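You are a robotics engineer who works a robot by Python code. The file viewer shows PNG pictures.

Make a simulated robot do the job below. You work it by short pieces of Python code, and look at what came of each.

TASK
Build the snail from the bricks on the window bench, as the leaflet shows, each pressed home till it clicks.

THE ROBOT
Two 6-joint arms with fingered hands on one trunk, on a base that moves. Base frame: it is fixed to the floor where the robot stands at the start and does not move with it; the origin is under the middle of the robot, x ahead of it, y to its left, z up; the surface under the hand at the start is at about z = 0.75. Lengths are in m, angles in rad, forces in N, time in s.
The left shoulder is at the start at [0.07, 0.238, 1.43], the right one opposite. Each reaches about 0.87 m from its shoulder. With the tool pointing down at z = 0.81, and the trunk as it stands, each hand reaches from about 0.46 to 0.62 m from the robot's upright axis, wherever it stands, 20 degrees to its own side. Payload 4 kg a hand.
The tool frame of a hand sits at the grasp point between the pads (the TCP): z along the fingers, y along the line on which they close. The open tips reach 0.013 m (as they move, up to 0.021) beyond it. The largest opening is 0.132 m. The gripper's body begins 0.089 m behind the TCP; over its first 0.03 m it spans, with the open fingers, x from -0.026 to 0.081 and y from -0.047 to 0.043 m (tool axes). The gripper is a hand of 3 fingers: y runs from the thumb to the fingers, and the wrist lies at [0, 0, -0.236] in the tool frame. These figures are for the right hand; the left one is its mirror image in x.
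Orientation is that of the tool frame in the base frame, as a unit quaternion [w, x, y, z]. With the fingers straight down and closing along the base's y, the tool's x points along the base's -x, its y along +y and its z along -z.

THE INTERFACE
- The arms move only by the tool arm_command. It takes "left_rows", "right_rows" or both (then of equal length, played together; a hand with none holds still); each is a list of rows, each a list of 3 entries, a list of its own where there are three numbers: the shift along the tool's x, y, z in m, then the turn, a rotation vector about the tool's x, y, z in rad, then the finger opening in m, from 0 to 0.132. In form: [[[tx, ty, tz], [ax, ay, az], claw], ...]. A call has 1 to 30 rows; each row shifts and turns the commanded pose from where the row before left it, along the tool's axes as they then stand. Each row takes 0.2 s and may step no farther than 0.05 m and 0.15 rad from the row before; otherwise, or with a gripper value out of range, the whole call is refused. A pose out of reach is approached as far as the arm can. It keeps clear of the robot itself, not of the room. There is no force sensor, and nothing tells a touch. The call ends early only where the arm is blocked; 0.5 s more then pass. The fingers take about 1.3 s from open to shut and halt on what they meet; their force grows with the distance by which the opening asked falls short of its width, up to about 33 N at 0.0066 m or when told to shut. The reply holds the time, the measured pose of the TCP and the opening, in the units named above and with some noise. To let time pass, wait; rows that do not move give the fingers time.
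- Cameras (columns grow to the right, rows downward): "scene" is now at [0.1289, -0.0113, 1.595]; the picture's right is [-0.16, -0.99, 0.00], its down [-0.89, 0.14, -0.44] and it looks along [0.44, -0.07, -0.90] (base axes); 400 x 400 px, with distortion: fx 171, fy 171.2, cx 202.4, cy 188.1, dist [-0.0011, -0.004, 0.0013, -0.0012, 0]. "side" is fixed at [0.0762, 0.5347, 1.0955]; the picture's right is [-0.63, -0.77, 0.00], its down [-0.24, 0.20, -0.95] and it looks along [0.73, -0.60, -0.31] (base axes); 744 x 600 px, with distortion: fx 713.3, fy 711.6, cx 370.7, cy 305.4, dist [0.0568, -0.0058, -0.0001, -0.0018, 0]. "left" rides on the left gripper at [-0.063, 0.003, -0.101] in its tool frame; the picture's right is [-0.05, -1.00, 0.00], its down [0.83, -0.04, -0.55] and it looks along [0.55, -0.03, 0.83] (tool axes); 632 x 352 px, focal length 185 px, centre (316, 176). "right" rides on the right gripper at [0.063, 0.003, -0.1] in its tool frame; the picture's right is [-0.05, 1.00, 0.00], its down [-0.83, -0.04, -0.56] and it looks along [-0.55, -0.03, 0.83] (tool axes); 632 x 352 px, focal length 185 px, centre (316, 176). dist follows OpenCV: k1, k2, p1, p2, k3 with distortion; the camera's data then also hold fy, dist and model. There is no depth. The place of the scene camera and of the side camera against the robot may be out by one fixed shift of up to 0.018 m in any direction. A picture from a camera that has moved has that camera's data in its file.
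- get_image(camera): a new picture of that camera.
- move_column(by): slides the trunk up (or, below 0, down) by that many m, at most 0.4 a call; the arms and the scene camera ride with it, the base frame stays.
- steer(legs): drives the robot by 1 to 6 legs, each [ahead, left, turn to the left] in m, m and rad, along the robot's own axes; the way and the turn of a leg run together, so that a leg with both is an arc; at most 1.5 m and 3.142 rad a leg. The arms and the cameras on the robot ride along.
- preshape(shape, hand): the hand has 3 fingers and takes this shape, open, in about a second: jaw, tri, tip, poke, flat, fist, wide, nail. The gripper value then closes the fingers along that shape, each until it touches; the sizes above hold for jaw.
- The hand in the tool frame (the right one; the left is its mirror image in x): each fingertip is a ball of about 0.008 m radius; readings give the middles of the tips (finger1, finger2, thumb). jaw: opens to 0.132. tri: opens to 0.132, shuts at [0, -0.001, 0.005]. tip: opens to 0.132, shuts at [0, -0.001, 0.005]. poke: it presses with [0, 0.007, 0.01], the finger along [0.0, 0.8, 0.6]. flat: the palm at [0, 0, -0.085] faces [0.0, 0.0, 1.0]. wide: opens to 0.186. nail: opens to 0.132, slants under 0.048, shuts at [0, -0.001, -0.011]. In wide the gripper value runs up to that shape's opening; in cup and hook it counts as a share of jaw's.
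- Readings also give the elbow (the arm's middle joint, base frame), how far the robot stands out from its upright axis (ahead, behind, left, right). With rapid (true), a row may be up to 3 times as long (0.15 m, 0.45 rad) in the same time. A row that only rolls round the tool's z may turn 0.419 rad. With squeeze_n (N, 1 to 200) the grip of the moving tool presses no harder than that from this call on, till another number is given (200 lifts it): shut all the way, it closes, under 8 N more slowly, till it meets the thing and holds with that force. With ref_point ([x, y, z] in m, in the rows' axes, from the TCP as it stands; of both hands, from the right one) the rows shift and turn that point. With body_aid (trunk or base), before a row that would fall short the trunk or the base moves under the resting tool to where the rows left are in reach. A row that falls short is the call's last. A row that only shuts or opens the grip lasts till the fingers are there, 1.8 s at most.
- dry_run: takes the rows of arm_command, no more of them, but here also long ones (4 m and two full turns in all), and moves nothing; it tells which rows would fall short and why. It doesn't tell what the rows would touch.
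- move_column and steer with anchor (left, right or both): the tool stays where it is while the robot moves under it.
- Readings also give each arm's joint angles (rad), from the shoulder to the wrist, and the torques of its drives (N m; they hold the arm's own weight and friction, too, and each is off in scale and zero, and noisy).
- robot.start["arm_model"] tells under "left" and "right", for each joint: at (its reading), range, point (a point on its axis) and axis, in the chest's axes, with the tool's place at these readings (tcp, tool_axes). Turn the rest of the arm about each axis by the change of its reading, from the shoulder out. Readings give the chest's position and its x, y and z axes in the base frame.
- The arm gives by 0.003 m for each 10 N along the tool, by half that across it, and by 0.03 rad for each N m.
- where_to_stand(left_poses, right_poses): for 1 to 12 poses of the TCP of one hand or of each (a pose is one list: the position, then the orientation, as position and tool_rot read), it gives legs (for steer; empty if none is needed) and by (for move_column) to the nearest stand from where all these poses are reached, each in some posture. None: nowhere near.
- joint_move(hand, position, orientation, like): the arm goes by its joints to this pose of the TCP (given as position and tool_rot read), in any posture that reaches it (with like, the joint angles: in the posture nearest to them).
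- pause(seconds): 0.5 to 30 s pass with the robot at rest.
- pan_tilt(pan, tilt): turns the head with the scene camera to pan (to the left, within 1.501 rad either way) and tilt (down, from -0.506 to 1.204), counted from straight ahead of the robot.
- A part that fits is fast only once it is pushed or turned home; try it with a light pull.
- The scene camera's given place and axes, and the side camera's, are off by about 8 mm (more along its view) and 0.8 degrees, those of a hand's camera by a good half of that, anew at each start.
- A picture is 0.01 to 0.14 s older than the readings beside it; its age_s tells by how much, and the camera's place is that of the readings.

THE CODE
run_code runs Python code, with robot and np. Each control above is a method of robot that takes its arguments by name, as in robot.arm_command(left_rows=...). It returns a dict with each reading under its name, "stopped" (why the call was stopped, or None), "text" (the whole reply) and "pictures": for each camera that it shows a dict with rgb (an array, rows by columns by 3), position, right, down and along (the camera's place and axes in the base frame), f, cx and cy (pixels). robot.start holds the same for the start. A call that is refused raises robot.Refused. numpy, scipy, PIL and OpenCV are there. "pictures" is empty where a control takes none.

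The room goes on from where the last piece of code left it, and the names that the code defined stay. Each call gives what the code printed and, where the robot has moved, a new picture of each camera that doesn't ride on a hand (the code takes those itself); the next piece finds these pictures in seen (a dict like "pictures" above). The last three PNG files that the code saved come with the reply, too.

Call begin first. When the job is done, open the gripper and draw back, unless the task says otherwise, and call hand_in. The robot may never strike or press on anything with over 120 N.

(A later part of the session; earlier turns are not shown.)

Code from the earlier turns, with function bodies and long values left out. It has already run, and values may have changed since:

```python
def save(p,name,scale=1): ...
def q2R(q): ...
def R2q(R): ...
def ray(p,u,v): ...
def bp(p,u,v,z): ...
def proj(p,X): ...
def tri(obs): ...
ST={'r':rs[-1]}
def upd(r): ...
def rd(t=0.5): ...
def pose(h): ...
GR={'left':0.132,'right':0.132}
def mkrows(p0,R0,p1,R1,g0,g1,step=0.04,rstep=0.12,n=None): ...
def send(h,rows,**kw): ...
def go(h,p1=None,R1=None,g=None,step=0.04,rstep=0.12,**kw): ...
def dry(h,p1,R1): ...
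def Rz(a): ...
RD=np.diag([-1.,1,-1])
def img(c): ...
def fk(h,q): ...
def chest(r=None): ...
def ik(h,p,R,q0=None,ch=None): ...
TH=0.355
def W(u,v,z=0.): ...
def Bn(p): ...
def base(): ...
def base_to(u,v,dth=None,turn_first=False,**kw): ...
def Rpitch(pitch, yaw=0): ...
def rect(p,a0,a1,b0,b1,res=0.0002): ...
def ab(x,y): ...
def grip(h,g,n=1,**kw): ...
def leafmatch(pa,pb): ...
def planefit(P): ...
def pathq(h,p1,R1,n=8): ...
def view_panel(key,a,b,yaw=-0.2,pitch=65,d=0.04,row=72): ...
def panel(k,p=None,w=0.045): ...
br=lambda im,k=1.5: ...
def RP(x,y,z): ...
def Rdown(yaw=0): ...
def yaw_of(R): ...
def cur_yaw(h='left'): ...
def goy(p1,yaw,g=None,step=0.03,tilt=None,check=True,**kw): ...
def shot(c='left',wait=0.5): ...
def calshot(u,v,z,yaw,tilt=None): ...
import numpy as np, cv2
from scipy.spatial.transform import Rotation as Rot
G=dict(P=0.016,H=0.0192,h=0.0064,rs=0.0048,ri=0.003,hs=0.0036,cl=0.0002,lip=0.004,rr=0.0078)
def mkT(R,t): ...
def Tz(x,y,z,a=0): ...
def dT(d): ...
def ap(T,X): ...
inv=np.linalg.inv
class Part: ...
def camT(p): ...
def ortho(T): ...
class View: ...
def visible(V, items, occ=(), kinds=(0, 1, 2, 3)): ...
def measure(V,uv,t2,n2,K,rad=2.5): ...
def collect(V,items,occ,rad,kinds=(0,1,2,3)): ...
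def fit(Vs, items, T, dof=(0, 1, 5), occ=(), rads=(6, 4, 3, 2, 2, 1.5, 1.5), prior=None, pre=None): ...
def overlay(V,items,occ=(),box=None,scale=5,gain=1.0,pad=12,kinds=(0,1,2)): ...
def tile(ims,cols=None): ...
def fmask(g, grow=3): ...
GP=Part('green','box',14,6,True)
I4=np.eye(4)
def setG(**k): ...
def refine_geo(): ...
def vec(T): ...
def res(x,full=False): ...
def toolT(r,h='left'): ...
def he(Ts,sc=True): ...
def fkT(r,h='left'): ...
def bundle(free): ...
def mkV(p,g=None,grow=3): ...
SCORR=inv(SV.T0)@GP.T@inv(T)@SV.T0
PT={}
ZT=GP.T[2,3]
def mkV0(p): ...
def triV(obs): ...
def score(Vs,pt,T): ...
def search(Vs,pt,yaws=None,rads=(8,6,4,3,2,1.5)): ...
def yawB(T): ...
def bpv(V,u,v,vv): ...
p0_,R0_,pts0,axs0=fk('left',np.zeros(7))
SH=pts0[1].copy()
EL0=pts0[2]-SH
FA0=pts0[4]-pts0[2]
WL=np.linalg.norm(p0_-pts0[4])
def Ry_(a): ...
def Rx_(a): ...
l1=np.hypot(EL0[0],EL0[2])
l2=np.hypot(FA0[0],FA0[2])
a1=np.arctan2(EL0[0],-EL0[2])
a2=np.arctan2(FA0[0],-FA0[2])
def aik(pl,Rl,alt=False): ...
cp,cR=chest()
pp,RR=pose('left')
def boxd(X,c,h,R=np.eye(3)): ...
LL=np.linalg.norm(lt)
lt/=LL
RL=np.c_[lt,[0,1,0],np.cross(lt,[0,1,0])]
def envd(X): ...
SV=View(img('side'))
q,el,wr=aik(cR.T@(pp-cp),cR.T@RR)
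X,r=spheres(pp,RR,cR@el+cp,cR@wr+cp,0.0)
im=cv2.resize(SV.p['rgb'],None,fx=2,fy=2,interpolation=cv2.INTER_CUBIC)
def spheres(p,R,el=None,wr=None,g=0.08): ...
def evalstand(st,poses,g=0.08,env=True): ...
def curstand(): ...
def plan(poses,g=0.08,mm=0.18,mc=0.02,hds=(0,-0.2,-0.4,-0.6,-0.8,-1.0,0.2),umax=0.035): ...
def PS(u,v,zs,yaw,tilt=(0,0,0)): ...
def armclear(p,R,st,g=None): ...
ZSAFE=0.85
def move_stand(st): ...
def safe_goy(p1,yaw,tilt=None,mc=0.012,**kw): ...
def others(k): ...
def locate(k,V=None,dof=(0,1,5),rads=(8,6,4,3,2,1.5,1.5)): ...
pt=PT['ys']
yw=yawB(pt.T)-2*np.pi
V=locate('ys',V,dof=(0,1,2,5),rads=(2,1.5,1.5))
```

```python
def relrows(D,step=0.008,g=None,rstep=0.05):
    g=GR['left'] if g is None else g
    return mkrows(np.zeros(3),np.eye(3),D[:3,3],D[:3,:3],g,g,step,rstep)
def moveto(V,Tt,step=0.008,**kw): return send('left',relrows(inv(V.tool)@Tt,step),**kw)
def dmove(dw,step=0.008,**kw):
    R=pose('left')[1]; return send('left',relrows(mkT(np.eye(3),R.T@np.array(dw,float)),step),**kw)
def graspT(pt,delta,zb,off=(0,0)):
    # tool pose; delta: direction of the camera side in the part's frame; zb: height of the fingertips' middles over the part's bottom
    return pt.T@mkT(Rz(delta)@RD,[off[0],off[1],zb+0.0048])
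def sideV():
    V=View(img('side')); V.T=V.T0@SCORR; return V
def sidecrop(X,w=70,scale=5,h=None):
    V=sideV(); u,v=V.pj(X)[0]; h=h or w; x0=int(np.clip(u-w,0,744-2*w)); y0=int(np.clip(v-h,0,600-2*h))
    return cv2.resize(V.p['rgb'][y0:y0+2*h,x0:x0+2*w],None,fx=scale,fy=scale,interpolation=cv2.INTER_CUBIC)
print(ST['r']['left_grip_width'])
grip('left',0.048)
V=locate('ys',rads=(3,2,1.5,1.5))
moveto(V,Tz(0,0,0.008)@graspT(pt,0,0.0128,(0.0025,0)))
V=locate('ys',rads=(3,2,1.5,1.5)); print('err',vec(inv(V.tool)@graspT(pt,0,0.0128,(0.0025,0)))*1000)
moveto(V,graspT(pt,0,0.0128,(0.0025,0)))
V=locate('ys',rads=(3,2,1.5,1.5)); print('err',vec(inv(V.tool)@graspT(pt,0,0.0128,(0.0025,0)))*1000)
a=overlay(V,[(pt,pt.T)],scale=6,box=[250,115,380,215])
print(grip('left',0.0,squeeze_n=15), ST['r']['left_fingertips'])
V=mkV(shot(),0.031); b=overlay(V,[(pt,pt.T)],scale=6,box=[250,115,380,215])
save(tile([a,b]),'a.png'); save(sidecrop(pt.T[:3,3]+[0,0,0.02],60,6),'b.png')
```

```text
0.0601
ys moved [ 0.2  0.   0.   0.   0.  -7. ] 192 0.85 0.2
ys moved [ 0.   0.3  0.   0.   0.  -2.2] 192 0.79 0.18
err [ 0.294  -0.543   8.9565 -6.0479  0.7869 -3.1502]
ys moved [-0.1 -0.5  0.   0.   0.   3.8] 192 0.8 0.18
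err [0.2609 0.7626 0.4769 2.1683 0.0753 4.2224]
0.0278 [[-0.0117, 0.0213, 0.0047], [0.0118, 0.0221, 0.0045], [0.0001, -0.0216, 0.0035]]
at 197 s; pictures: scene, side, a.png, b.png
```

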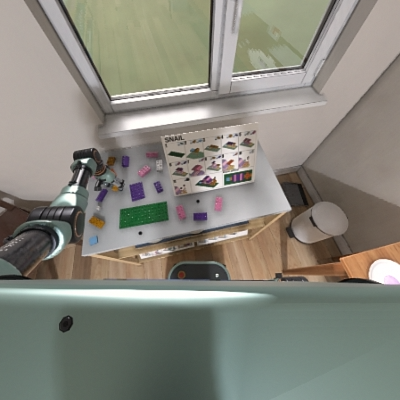

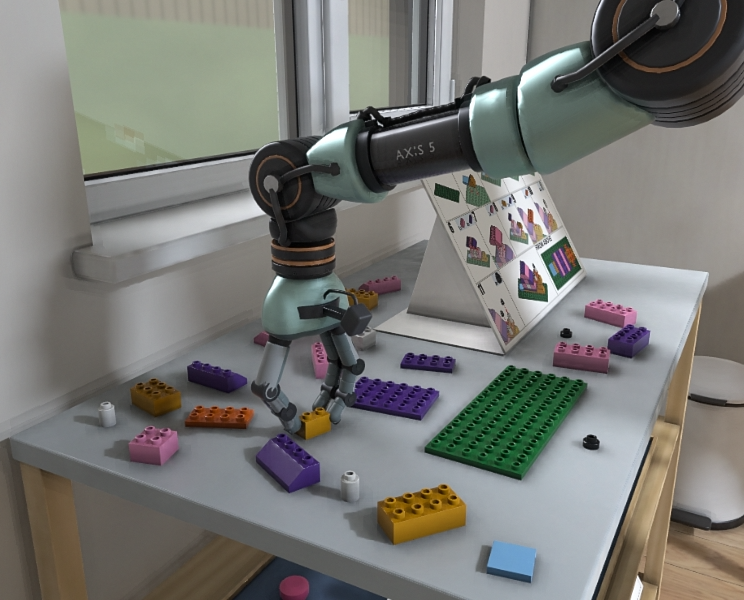

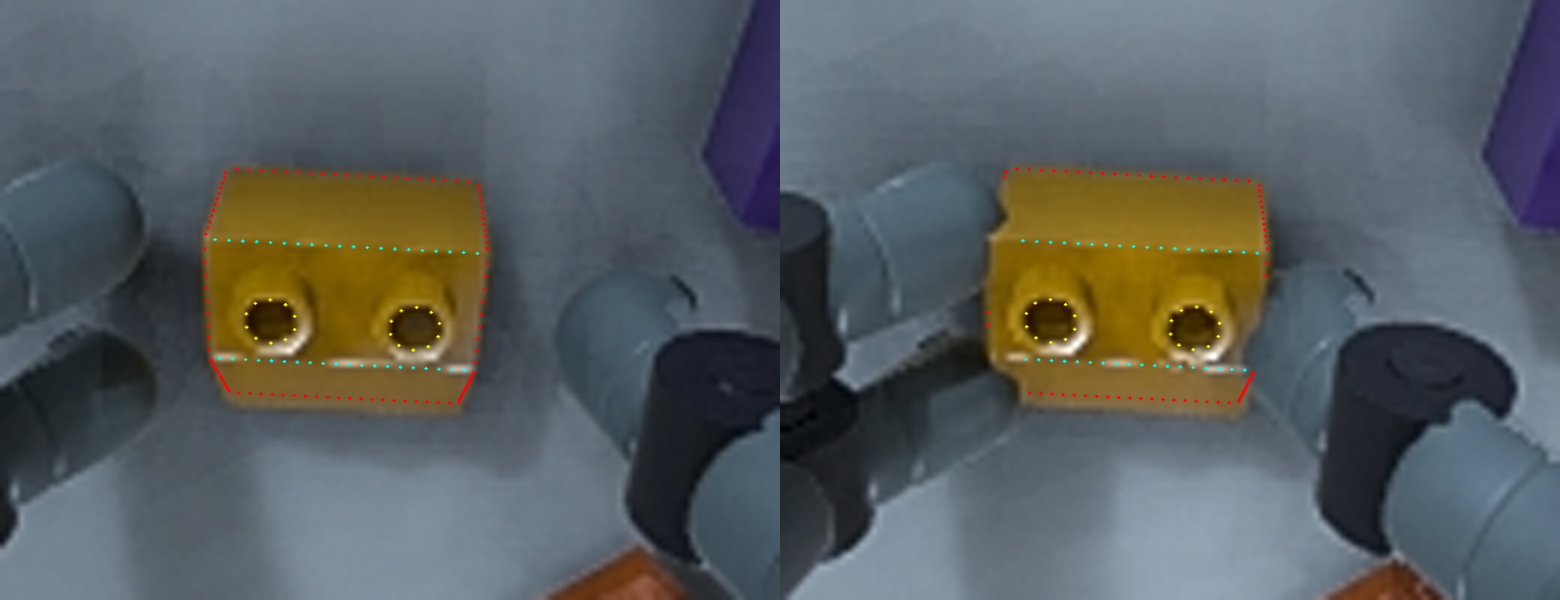

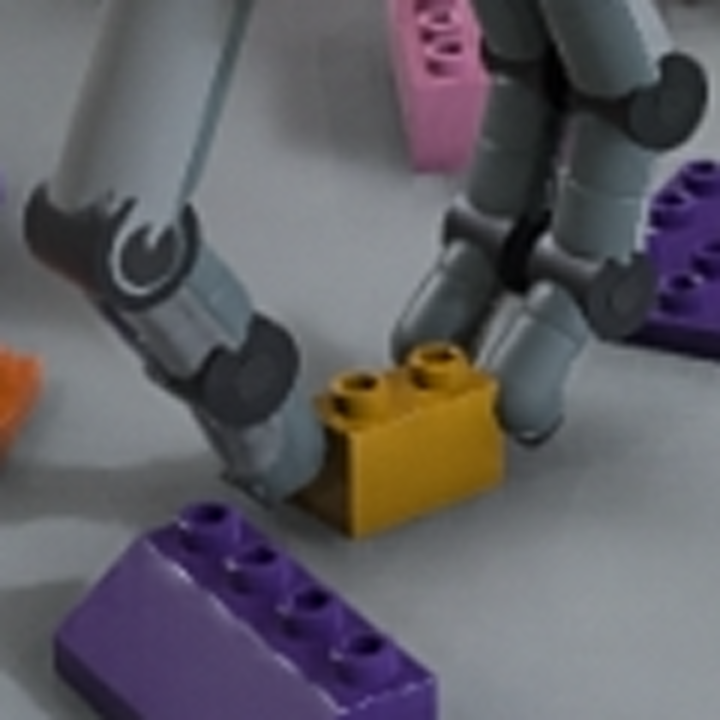

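```python
G['lip']=0.0064
for p_ in PT.values(): p_.build()
P_=G['P'];H_=G['H'];h_=G['h']
def slot(i0,j0,nx,ny,z,a=0): return Tz((i0+nx/2-7)*P_,(j0+ny/2-3)*P_,z,a)
z1=h_;z2=z1+H_;z3=z2+h_;z4=z3+H_;z5=z4+H_;z6=z5+H_
SL=dict(tile=slot(1,2,2,2,z1),ys=slot(3,2,2,2,z1),y4a=slot(5,2,4,2,z1),y4b=slot(9,2,4,2,z1),p46=slot(4,1,6,4,z2),y2=slot(11,2,2,2,z2),
 k4a=slot(4,1,2,4,z3),w4=slot(6,1,2,4,z3),k4b=slot(8,1,2,4,z3),psa=slot(4,1,2,4,z4),k4c=slot(6,1,2,4,z4),psb=slot(8,1,2,4,z4,np.pi),
 ksa=slot(5,1,2,4,z5),ksb=slot(7,1,2,4,z5,np.pi),p24=slot(6,1,2,4,z6),y3=slot(11,2,3,2,z2+H_),org=slot(11,1,2,4,z2+2*H_),
 wra=slot(12,1,1,1,z2+2*H_+h_),wrb=slot(12,4,1,1,z2+2*H_+h_),bka=slot(12,1,1,1,z2+3*H_+h_),bkb=slot(12,4,1,1,z2+3*H_+h_))
DONE=[]
HELD={}
def build_items(): return [(GP,I4)]+[(PT[k],SL[k]) for k in DONE]
def build_world(): return [(p,GP.T@t) for p,t in build_items()]
def inhand(V,prior=(.003,.003,.001,.015,.015,.03),rads=(3,2,1.5,1.5),base=None):
    k=HELD['k'];pt=PT[k]; dof=range(5) if pt.kind=='round' else range(6)
    T,info=fit([V],[(pt,I4)],V.tool@(HELD['T0'] if base is None else base),dof=dof,rads=rads,prior=prior)
    HELD['T']=inv(V.tool)@T; pt.T=T; HELD['info']=info
    return vec(inv(HELD['T0'])@HELD['T'])*1000,info['inl'],info['med']
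def plateloc(V,rads=(3,2,1.5,1.5)):
    occ=[(PT[HELD['k']],PT[HELD['k']].T)] if HELD else []
    T,info=fit([V],build_items(),GP.T,dof=range(6),occ=occ,rads=rads,prior=[.01,.01,.005,.01,.01,.05])
    return T,info
def flat(T): return Tz(T[0,3],T[1,3],ZT,np.arctan2(T[1,0],T[0,0]))
def look(rads=(3,2,1.5,1.5),prior=(.003,.003,.001,.015,.015,.03),quiet=False):
    V=mkV(shot(),HELD.get('g')); ih=None
    if HELD: ih=inhand(V,prior)
    T,info=plateloc(V,rads); V.Tp=T; d=vec(inv(GP.T)@T)*1000; GP.T=flat(T)
    if HELD:
        V.err=vec(inv(T@SL[HELD['k']])@PT[HELD['k']].T)
        if not quiet: print('err',(V.err*1000).round(1),'| inhand',ih[0].round(1),ih[1],'| plate',d.round(1),info['inl'])
    elif not quiet: print('plate',d.round(1),info['inl'],info['med'])
    return V
def held(k,V,g):
    HELD.clear(); HELD.update(k=k,g=g,T0=inv(V.tool)@PT[k].T); HELD['T']=HELD['T0'].copy()
V=locate('ys',V,rads=(2,1.5,1.5)); held('ys',V,0.031); print(vec(HELD['T0'])*1000)
dmove([0,0,0.02],0.005); V=mkV(shot(),0.031); print(inhand(V),HELD['info']['sd']*1000)
dmove([0,0,0.06],0.015)
def over(k,dz,Tp=None): return Tz(0,0,dz)@(GP.T if Tp is None else Tp)@SL[k]@inv(HELD['T'])
Tt=over('ys',0.06); safe_goy(Tt[:3,3],-np.pi/2)
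V=look(rads=(6,4,3,2,1.5)); moveto(V,over('ys',0.012,V.Tp)); V=look()
def show(V,w=75,hh=55,scale=6,gain=1.0):
    k=HELD['k'];pt=PT[k]; u,v=V.pj(ap(pt.T,np.array([[0,0,pt.h/2]])))[0].astype(int)
    return overlay(V,[(pt,pt.T)]+[(p,V.Tp@t) for p,t in build_items()],box=[u-w,max(0,v-hh),u+w,v+hh],scale=scale,gain=gain)
save(tile([show(V),sidecrop(pt.T[:3,3]+[0,0,0.01],55,6)]),'a.png')
```

```text
ys moved [-0.1 -0.1  0.   0.   0.  -3.1] 147 0.91 0.3
[   2.835     0.5927   18.1335  -11.6385 3141.5293    3.4654]
(array([  0.4735,  -0.06  ,   0.5589, -11.4873,  -4.4524,  -1.3667]), 0.91, 0.2) [ 0.3946  0.2341  0.6271 11.1575  7.6875 10.8103]
err [ -1.   -2.5  60.5  -4.3 -10.1 -20.8] | inhand [ 2.1 -1.5  0.3 -2.  -3.8 -8.2] 0.46 | plate [ 0.6  0.  -0.2 -0.   4.6  0.3] 0.97
err [-0.4  0.5 11.4  5.6  3.7 -2.9] | inhand [-0.2 -0.8  0.3 -0.4 -0.6 -8.1] 0.47 | plate [-0.9 -0.1 -0.2 -0.6  1.6 -0.5] 0.89
at 208 s; pictures: scene, side, a.png
```

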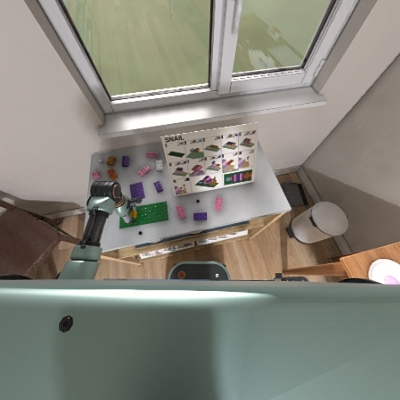

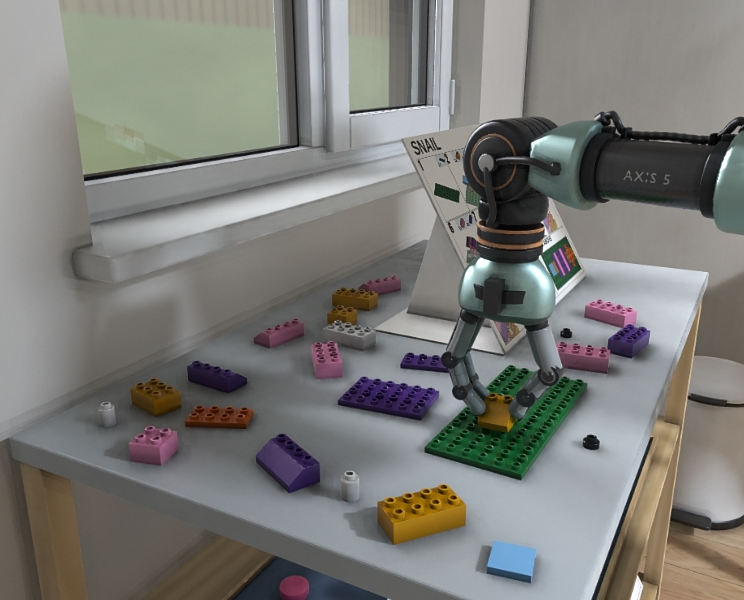

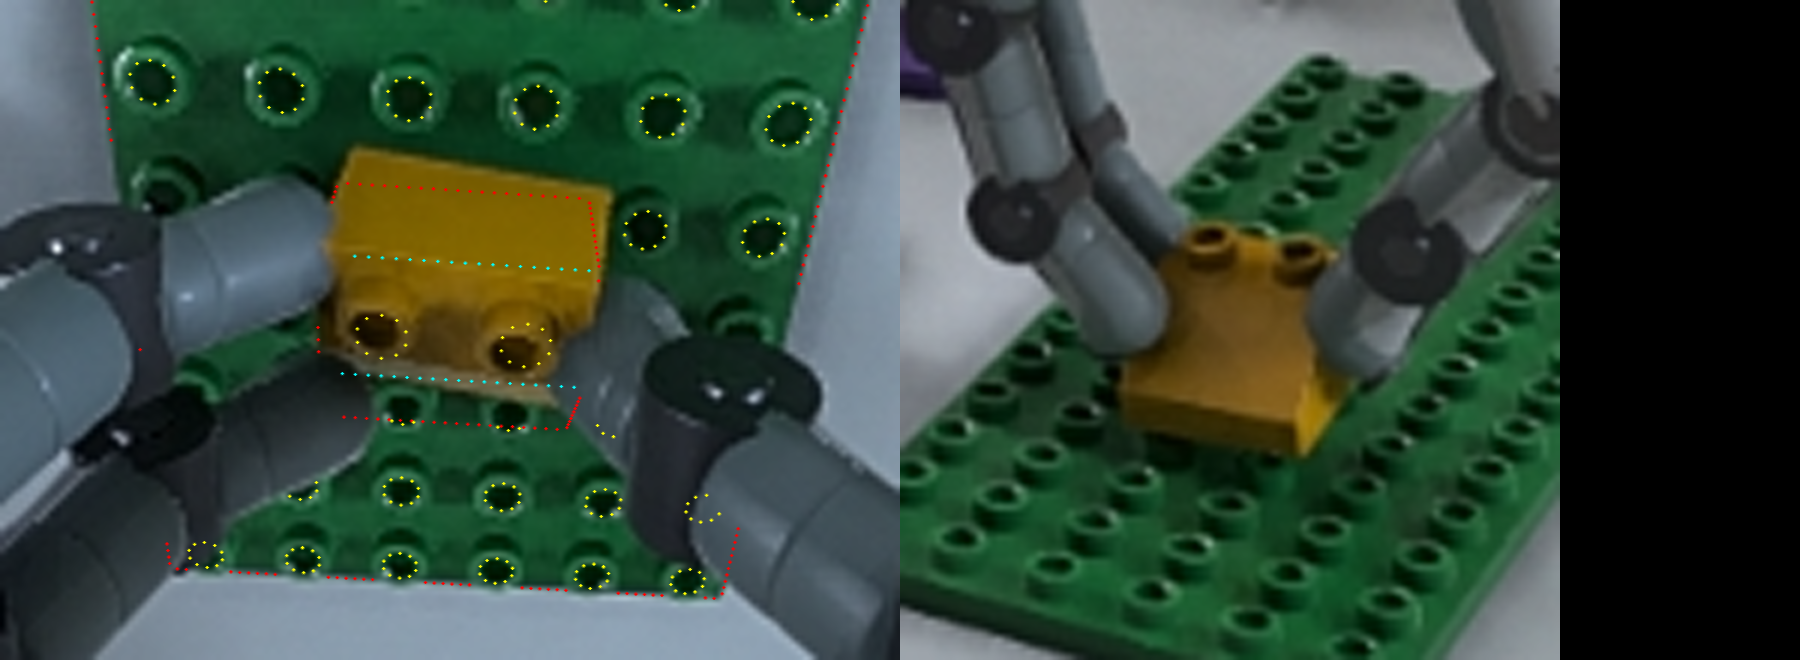

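```python
SV=sideV(); best=[]
for ry in [-0.35,-0.2,-0.1,0,0.1]:
  for dx in [-0.003,0,0.003]:
    T0=V.tool@HELD['T0']@Tz(dx,0,0.0128)@dT([0,0,0,0,ry,0])@Tz(0,0,-0.0128)
    T,info=fit([V],[(pt,I4)],T0,dof=range(6),rads=(5,3,2,1.5,1.5),prior=[.004,.004,.003,.1,.15,.1]); best.append((score([V],pt,T),T))
s,T=max(best,key=lambda a:a[0]); print(s,vec(inv(HELD['T0'])@inv(V.tool)@T)*1000,ST['r']['left_grip_width'],ST['r']['left_fingertips'])
pt.T=T
save(tile([show(V),overlay(SV,[(pt,T)],scale=6,pad=30)]),'a.png')
```

```text
0.6923464605456751 [   4.5278   -2.7498    0.6416 -134.8831 -178.3892  -44.5168] 0.0246 [[-0.0125, 0.0213, 0.0044], [0.0117, 0.0171, 0.0049], [-0.0003, -0.0191, 0.0022]]
at 208 s; pictures: a.png
```

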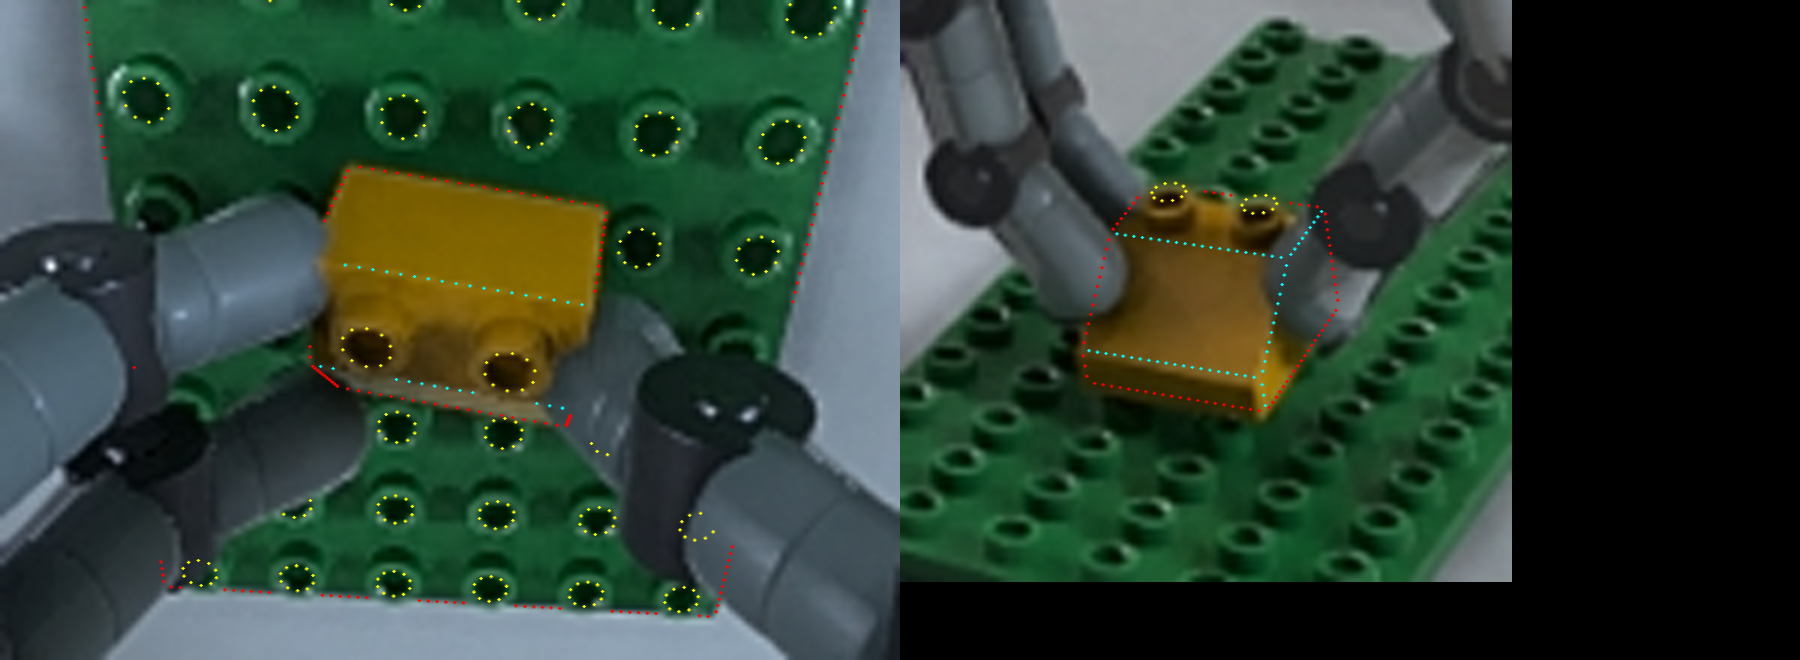

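```python
HELD['T0']=inv(V.tool)@T; HELD['T']=HELD['T0'].copy(); HELD['g']=0.024
print(ap(inv(HELD['T']),np.array(ST['r']['left_fingertips']))*1000)
send('left',relrows(inv(V.tool)@over('ys',0.009,V.Tp),0.008,rstep=0.08))
wide=(.003,.003,.003,.1,.1,.06)
V=look(prior=wide); HELD['T0']=HELD['T'].copy(); print(ST['r']['left_grip_width'])
save(tile([show(V),sidecrop(pt.T[:3,3]+[0,0,0.01],55,6)]),'a.png')
```

```text
[[ 12.0803  22.1965  14.1984]
 [-11.6318  16.5723  17.3017]
 [  2.0621 -18.8325  12.7512]]
err [ -0.5   1.3   9.6   9.4   0.5 -10.8] | inhand [  0.3   0.3   0.3  14.8  -3.1 -12. ] 0.92 | plate [ 0.   0.4 -0.1  0.6  0.9 -0.3] 0.9
0.0246
at 209 s; pictures: scene, side, a.png
```

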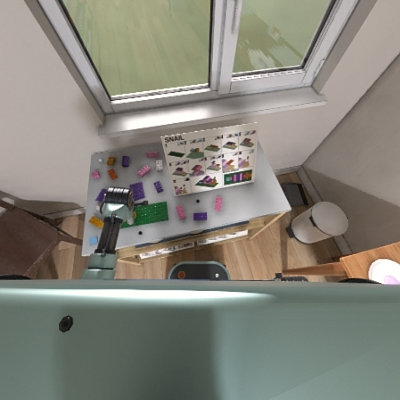

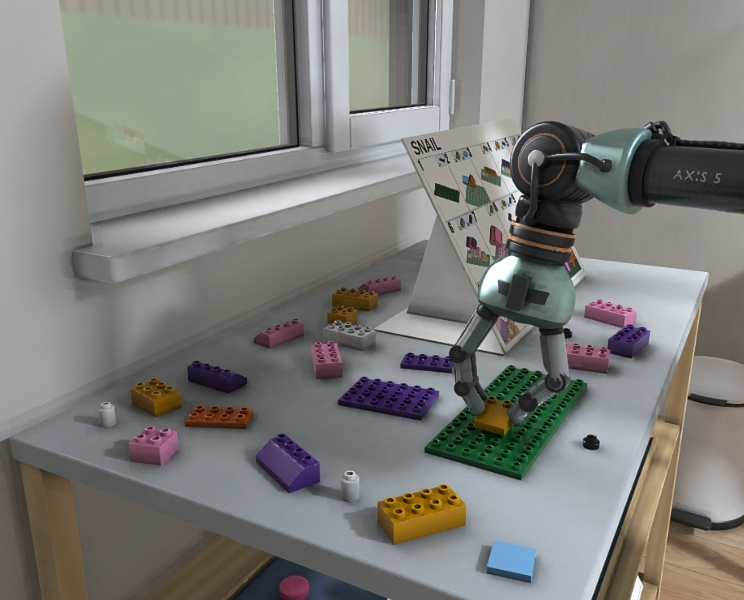

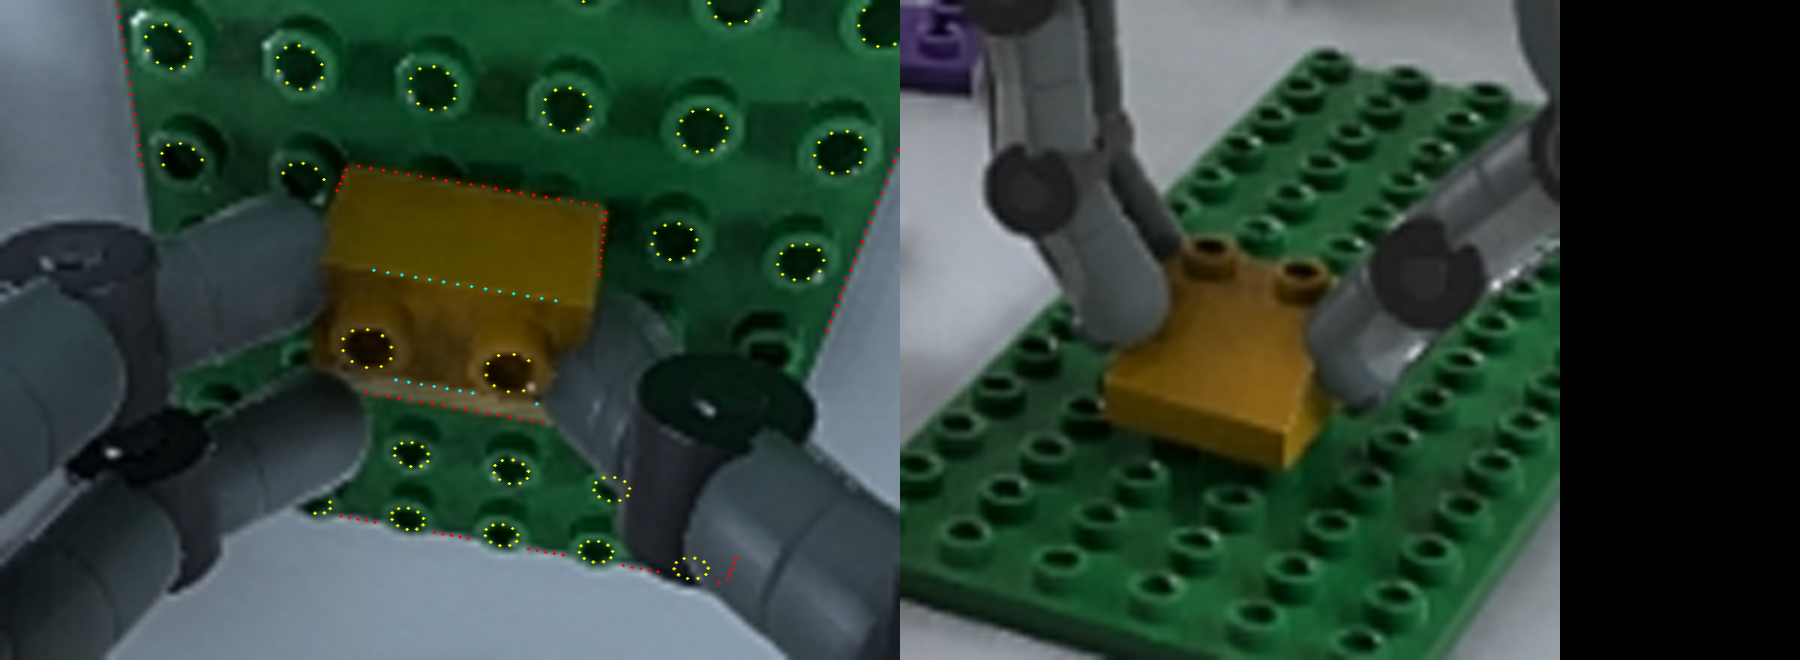

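```python
def tq(): return np.array(ST['r']['left_joint torques'])
def servo(dz,V,prior=wide,tol=0.0005,n=3,rot=True):
    for i in range(n):
        Tt=over(HELD['k'],dz,V.Tp)
        moveto(V,Tt,step=0.006); V=look(prior=prior)
        if np.hypot(*V.err[:2])<tol and abs(V.err[2]-dz)<0.0012: break
    return V
V=servo(0.007,V)
for i in range(4):
    dmove([0,0,-0.002]); V=look(prior=wide); print('   z',Bn(pose('left')[0])[2],tq()[[0,1,3,5]],ST['r']['left_grip_width'])
save(tile([show(V),sidecrop(pt.T[:3,3]+[0,0,0.01],55,6)]),'a.png')
```

```text
err [-0.4  0.1  7.4  4.   5.4 -2.6] | inhand [ 0.1  0.1  0.1  3.7  2.4 -5.9] 0.91 | plate [ 0.   0.1 -0.1 -1.4  1.1  0. ] 0.9
err [-0.4  0.2  6.   1.5  3.4 -1.9] | inhand [-0.1  0.1  0.  -0.3 -0.4 -4.9] 0.93 | plate [ 0.1 -0.3 -0.1 -0.4  0.9  0.5] 0.9
   z 0.7807 [ 4.76 -0.45  5.16 -0.05] 0.0246
err [-0.3  0.2  6.1  3.8  2.2 -4.5] | inhand [ 0.1  0.1  0.3  1.4 -2.4 -7.5] 0.93 | plate [ 0.1 -0.  -0.1 -0.4  0.4  0. ] 0.89
   z 0.7805 [ 4.56 -0.6   4.83 -0.06] 0.0247
err [-0.4  0.3  6.   2.6  3.9 -7.1] | inhand [  0.1   0.1   0.6  -1.4  -0.  -10.6] 0.91 | plate [ 0.1 -0.1  0.2  1.3  0.9 -0.8] 0.89
   z 0.7802 [ 3.71 -0.21  3.39 -0.01] 0.0244
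err [-0.5  0.3  5.9  2.1  9.2 -7.9] | inhand [ -0.    0.1   0.9  -3.7   5.1 -11.3] 0.92 | plate [-0.2 -0.6  0.2  1.3  0.7 -0.1] 0.89
   z 0.7799 [2.96 0.13 2.63 0.08] 0.0248
at 214 s; pictures: scene, side, a.png
```

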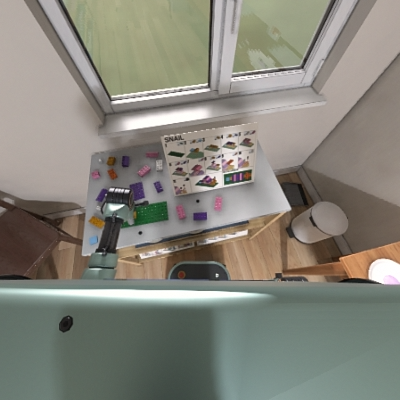

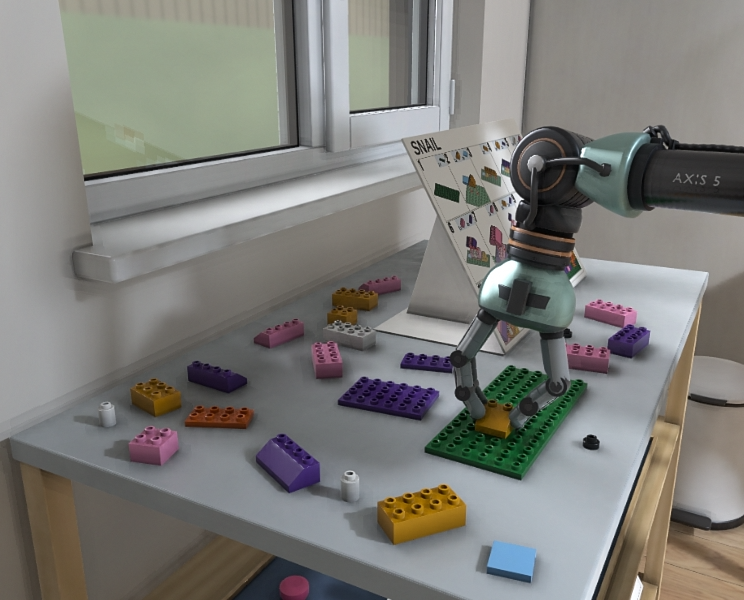

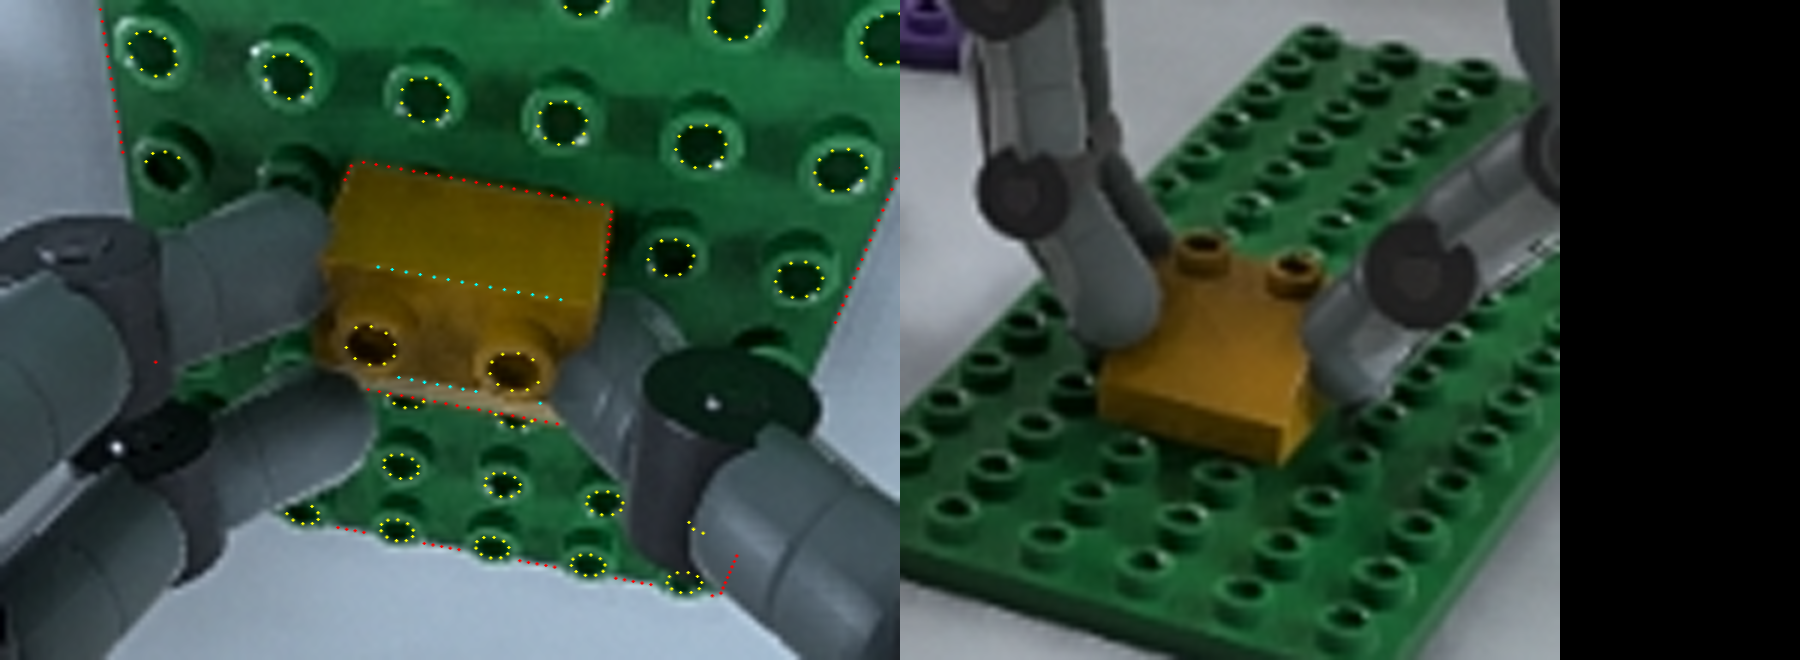

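```python
def sidemask(V,tool,g):
    X,r=spheres(tool[:3,3],tool[:3,:3],g=g); m=np.zeros(V.im.shape[:2],np.uint8)
    uv=V.pj(X); z=ap(inv(V.T),X)[:,2]; R=r*V.f/z+1.5
    for i in range(len(X)):
        cv2.circle(m,(int(uv[i,0]),int(uv[i,1])),int(R[i]),1,-1)
        if i>=9 and (i-9)%4<3: cv2.line(m,tuple(uv[i].astype(int).tolist()),tuple(uv[i+1].astype(int).tolist()),1,int(2*R[i]))
    return m>0
def sidereg(V,occ=()):
    # the side view, registered on the build as the hand view V has it
    S=sideV(); S.mask=sidemask(S,V.tool,ST['r']['left_grip_width'])
    T,info=fit([S],build_items(),V.Tp,dof=range(6),occ=occ,rads=(4,2.5,1.5,1.5),prior=[.004,.004,.003,.004,.004,.01])
    S.T=V.Tp@inv(T)@S.T; S.Tp=V.Tp; S.info=info; return S
def both(V,k=None,T0=None,prior=(.003,.003,.003,.1,.1,.06),rads=(3,2,1.5,1.5)):
    k=k or HELD['k']; pt=PT[k]; S=sidereg(V,[(pt,pt.T)]); T0=pt.T if T0 is None else T0
    T,info=fit([V,S],[(pt,I4)],T0,dof=range(5) if pt.kind=='round' else range(6),rads=rads,prior=prior,occ=[(p,V.Tp@t) for p,t in build_items()[1:] if p is not pt])
    e=vec(inv(V.Tp@SL[k])@T); print(' both',(e*1000).round(1),info['inl'],(info['sd']*1000).round(1),S.info['inl']); return S,T,e
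S,T,e=both(V)
def show2(V,S,k,T,gain=1.0,w=65,hh=50,sc=6):
    pt=PT[k]; ims=[]
    for X in (V,S):
        u,v=X.pj(ap(T,np.array([[0,0,pt.h/2]])))[0].astype(int)
        ims.append(overlay(X,[(pt,T)]+[(p,V.Tp@t) for p,t in build_items() if p is not pt],box=[max(0,u-w),max(0,v-hh),u+w,v+hh],scale=sc,gain=gain))
    return tile(ims)
save(show2(V,S,'ys',T,1.4),'a.png')
```

```text
both [-1.7  0.2  4.4 -5.   8.6 -9.1] 0.84 [ 0.2  0.2  0.1 12.   9.1 10.9] 0.86
at 214 s; pictures: a.png
```

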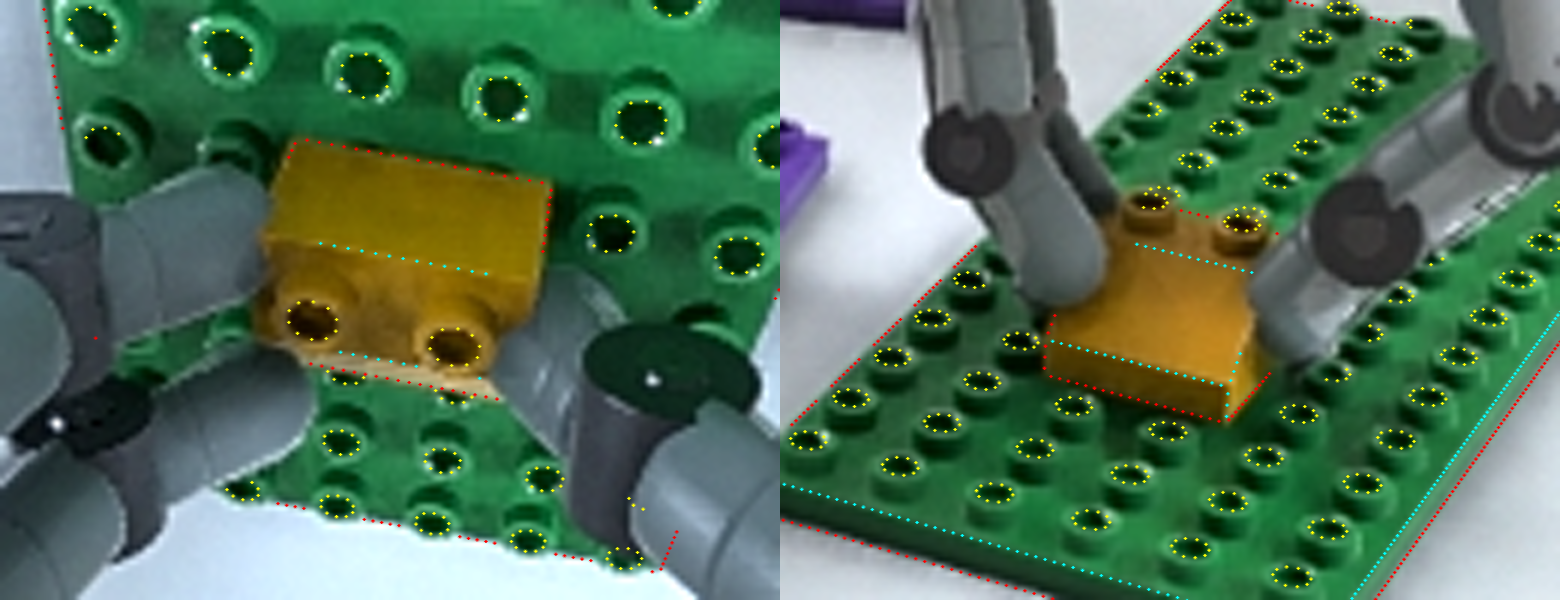

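```python
HELD['T0']=inv(V.tool)@T; HELD['T']=HELD['T0'].copy()
def look2(prior=(.002,.002,.002,.04,.04,.04),rads=(3,2,1.5,1.5)):
    V=mkV(shot(),HELD.get('g')); k=HELD['k']; pt=PT[k]; pt.T=V.tool@HELD['T']
    Tp,info=plateloc(V,rads); V.Tp=Tp; d=vec(inv(GP.T)@Tp)*1000; GP.T=flat(Tp)
    S,T,e=both(V,prior=prior); pt.T=T; HELD['T']=inv(V.tool)@T; V.err=e; V.S=S
    print('    plate',d[[0,1,2,5]].round(1),info['inl'],'inhand',(vec(inv(HELD['T0'])@HELD['T'])*1000).round(1),'tq',tq()[[0,1,3]],ST['r']['left_grip_width'])
    return V
dmove([0,0,0.009],0.005); V=look2()
for i in range(3):
    moveto(V,over('ys',0.0065,V.Tp),step=0.006); V=look2()
    if np.hypot(*V.err[:2])<0.0004: break
for i in range(3):
    dmove([0,0,-0.002]); V=look2()
save(show2(V,V.S,'ys',pt.T,1.4),'a.png')
```

```text
both [ -1.7  -0.6   6.4   2.6   6.1 -10. ] 0.87 [ 0.2  0.2  0.1 11.9  9.5 10.9] 0.87
    plate [-0.1  0.3 -0.6 -1.4] 0.91 inhand [-0.1  0.2 -0.9 14.4 -1.6 -0.6] tq [6.49 0.83 5.86] 0.0245
 both [ 0.   0.5  7.1  2.6 -3.3 -5.3] 0.83 [ 0.2  0.2  0.1 11.9  9.5 11. ] 0.86
    plate [0.2 0.7 0.1 2. ] 0.9 inhand [-0.1  0.4 -0.8 16.1 -2.6 -4.4] tq [6.34 0.61 6.36] 0.0245
 both [ 0.1  0.4  6.3  2.5 -4.2  5.4] 0.87 [ 0.2  0.2  0.1 11.8  9.5 11. ] 0.87
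    plate [ 0.5 -0.6  0.4  0.6] 0.92 inhand [-0.   0.3 -0.8 16.3 -3.5 -2.7] tq [6.55 0.14 6.29] 0.0245
 both [-0.2 -0.1  6.8  3.1  5.5 -5.1] 0.85 [ 0.2  0.2  0.1 11.8  9.9 11. ] 0.87
    plate [-1.1 -0.5  1.2 -1.2] 0.89 inhand [-0.1  0.3 -0.8 15.4 -2.9 -3.9] tq [6.27 0.09 6.42] 0.0245
 both [-0.  -0.8  4.3  5.   9.1 -5. ] 0.85 [ 0.2  0.2  0.1 11.8  9.3 11.1] 0.86
    plate [ 1.3  0.6 -0.3  1.1] 0.91 inhand [-0.1  0.3 -0.8 16.5  0.9 -4.1] tq [6.48 0.04 6.27] 0.0245
 both [-0.4 -0.2  3.6 -2.8 11.  -5.2] 0.82 [ 0.2  0.2  0.1 12.   9.3 11. ] 0.86
    plate [-0.8 -0.8  0.6  4.7] 0.9 inhand [-0.1  0.1 -0.6  8.3  1.  -1.7] tq [ 5.64 -0.51  5.22] 0.0245
 both [-0.4 -0.2  3.4 -6.8 18.3 -6.3] 0.83 [ 0.2  0.2  0.1 11.8  9.  11. ] 0.85
    plate [-0.1  1.3 -0.4 -0.8] 0.9 inhand [-0.2 -0.  -0.3  2.8  7.5 -2.9] tq [ 4.83 -0.53  4.34] 0.0245
at 221 s; pictures: scene, side, a.png
```

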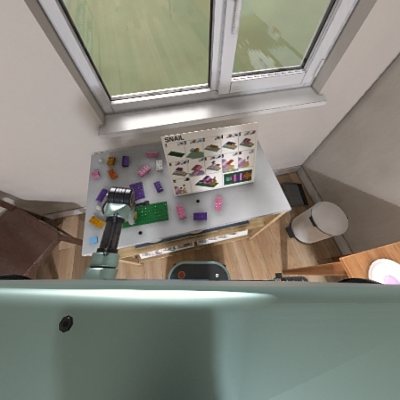

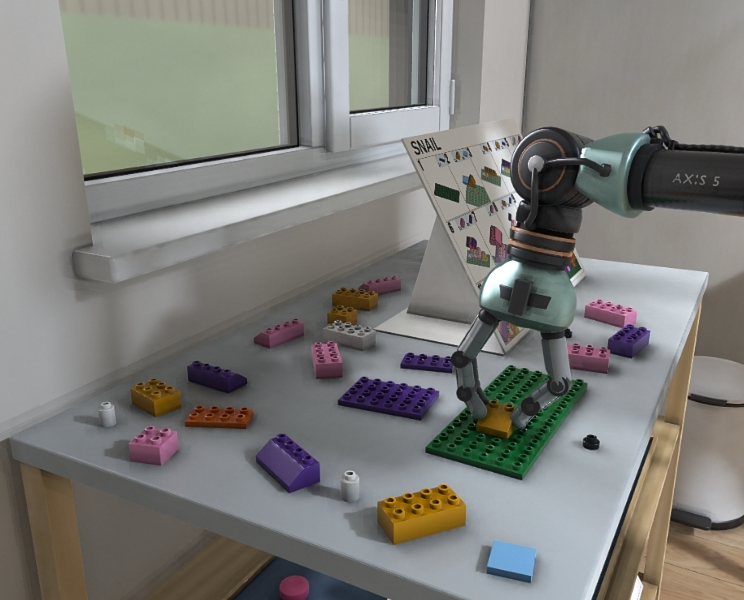

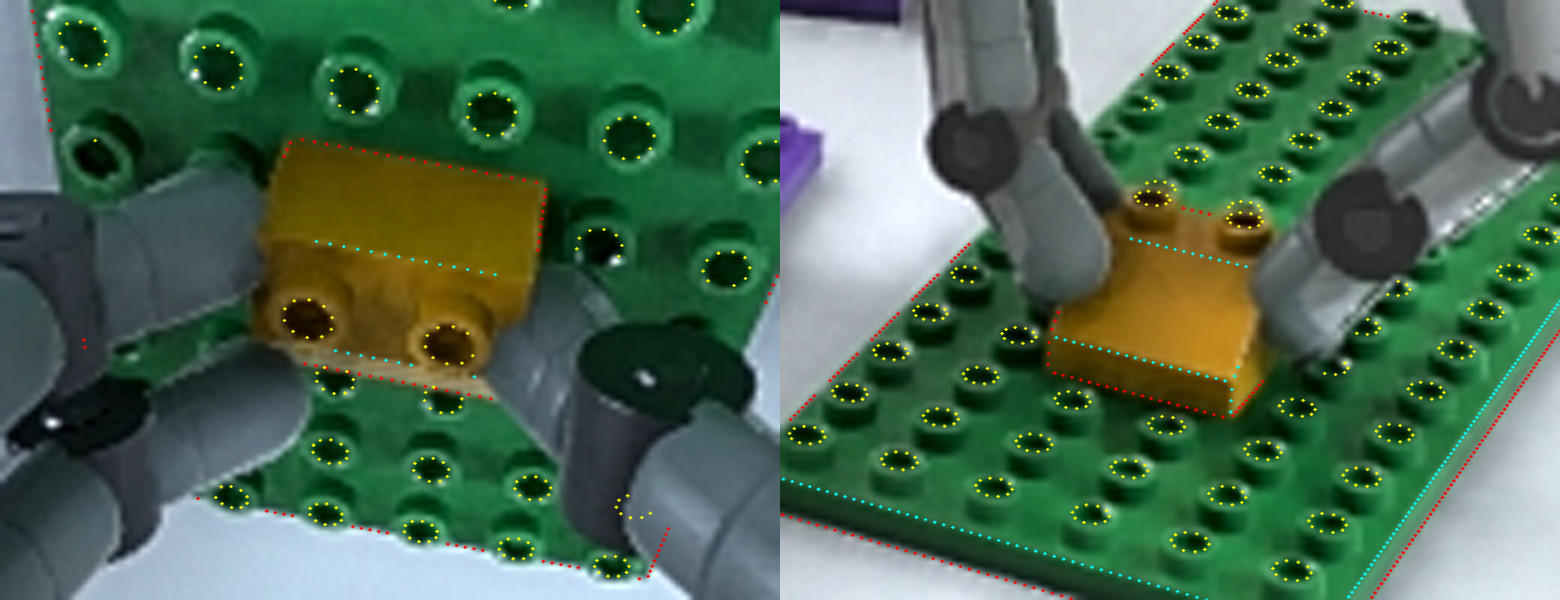

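```python
for i in range(5):
    r=dmove([0,0,-0.002]); V=look2()
    if V.err[2]<0.0008 or r['stopped']: break
print(r['text'][-300:])
save(show2(V,V.S,'ys',pt.T,1.4),'a.png')
```

```text
both [ -0.3  -0.2   3.1 -12.1  22.1  -5. ] 0.85 [ 0.2  0.2  0.1 11.9  9.  11.2] 0.86
    plate [-0.   0.  -0.4 -0.1] 0.9 inhand [-0.2 -0.1 -0.1 -2.9 10.5 -1.8] tq [ 4.19 -1.25  3.73] 0.0246
 both [ -0.3  -0.1   1.7 -10.6  25.1  -4.1] 0.86 [ 0.2  0.2  0.1 12.   9.  11. ] 0.87
    plate [ 0.8 -1.2  0.2 -0.4] 0.89 inhand [-0.2 -0.1 -0.  -0.6 13.2 -0.6] tq [ 4.29 -1.3   3.24] 0.0247
 both [ -0.3  -0.1   1.2 -20.8  26.4  -5.4] 0.85 [ 0.2  0.2  0.1 12.2  9.  11.2] 0.87
    plate [-0.3  0.9 -0.   0.7] 0.9 inhand [ -0.2  -0.    0.2 -11.1  13.8  -1.8] tq [ 4.07 -0.96  2.44] 0.0248
 both [ -0.3  -0.1   0.8 -29.4  21.9  -4.1] 0.85 [ 0.2  0.2  0.1 12.   8.8 10.8] 0.86
    plate [ 0.4 -0.4  0.5 -0.3] 0.89 inhand [ -0.2   0.1   0.3 -19.1   9.3  -1. ] tq [ 3.54 -1.02  2.15] 0.0254
-2.618]
trunk travel left (down, up): [-0.806, 0.134]
robot x, y, heading: [0.1579, -0.3359, 0.158]
stands out: [0.447, 0.258, 0.334, 0.378]
chest position: [0.1567, -0.3393, 1.3622]
chest axes: [[0.9876, 0.1569, 0.0012], [-0.1569, 0.9876, 0.001], [-0.001, -0.0012, 1.0]]
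head pan, tilt: [0.0, 1.098]
at 225 s; pictures: scene, side, a.png
```

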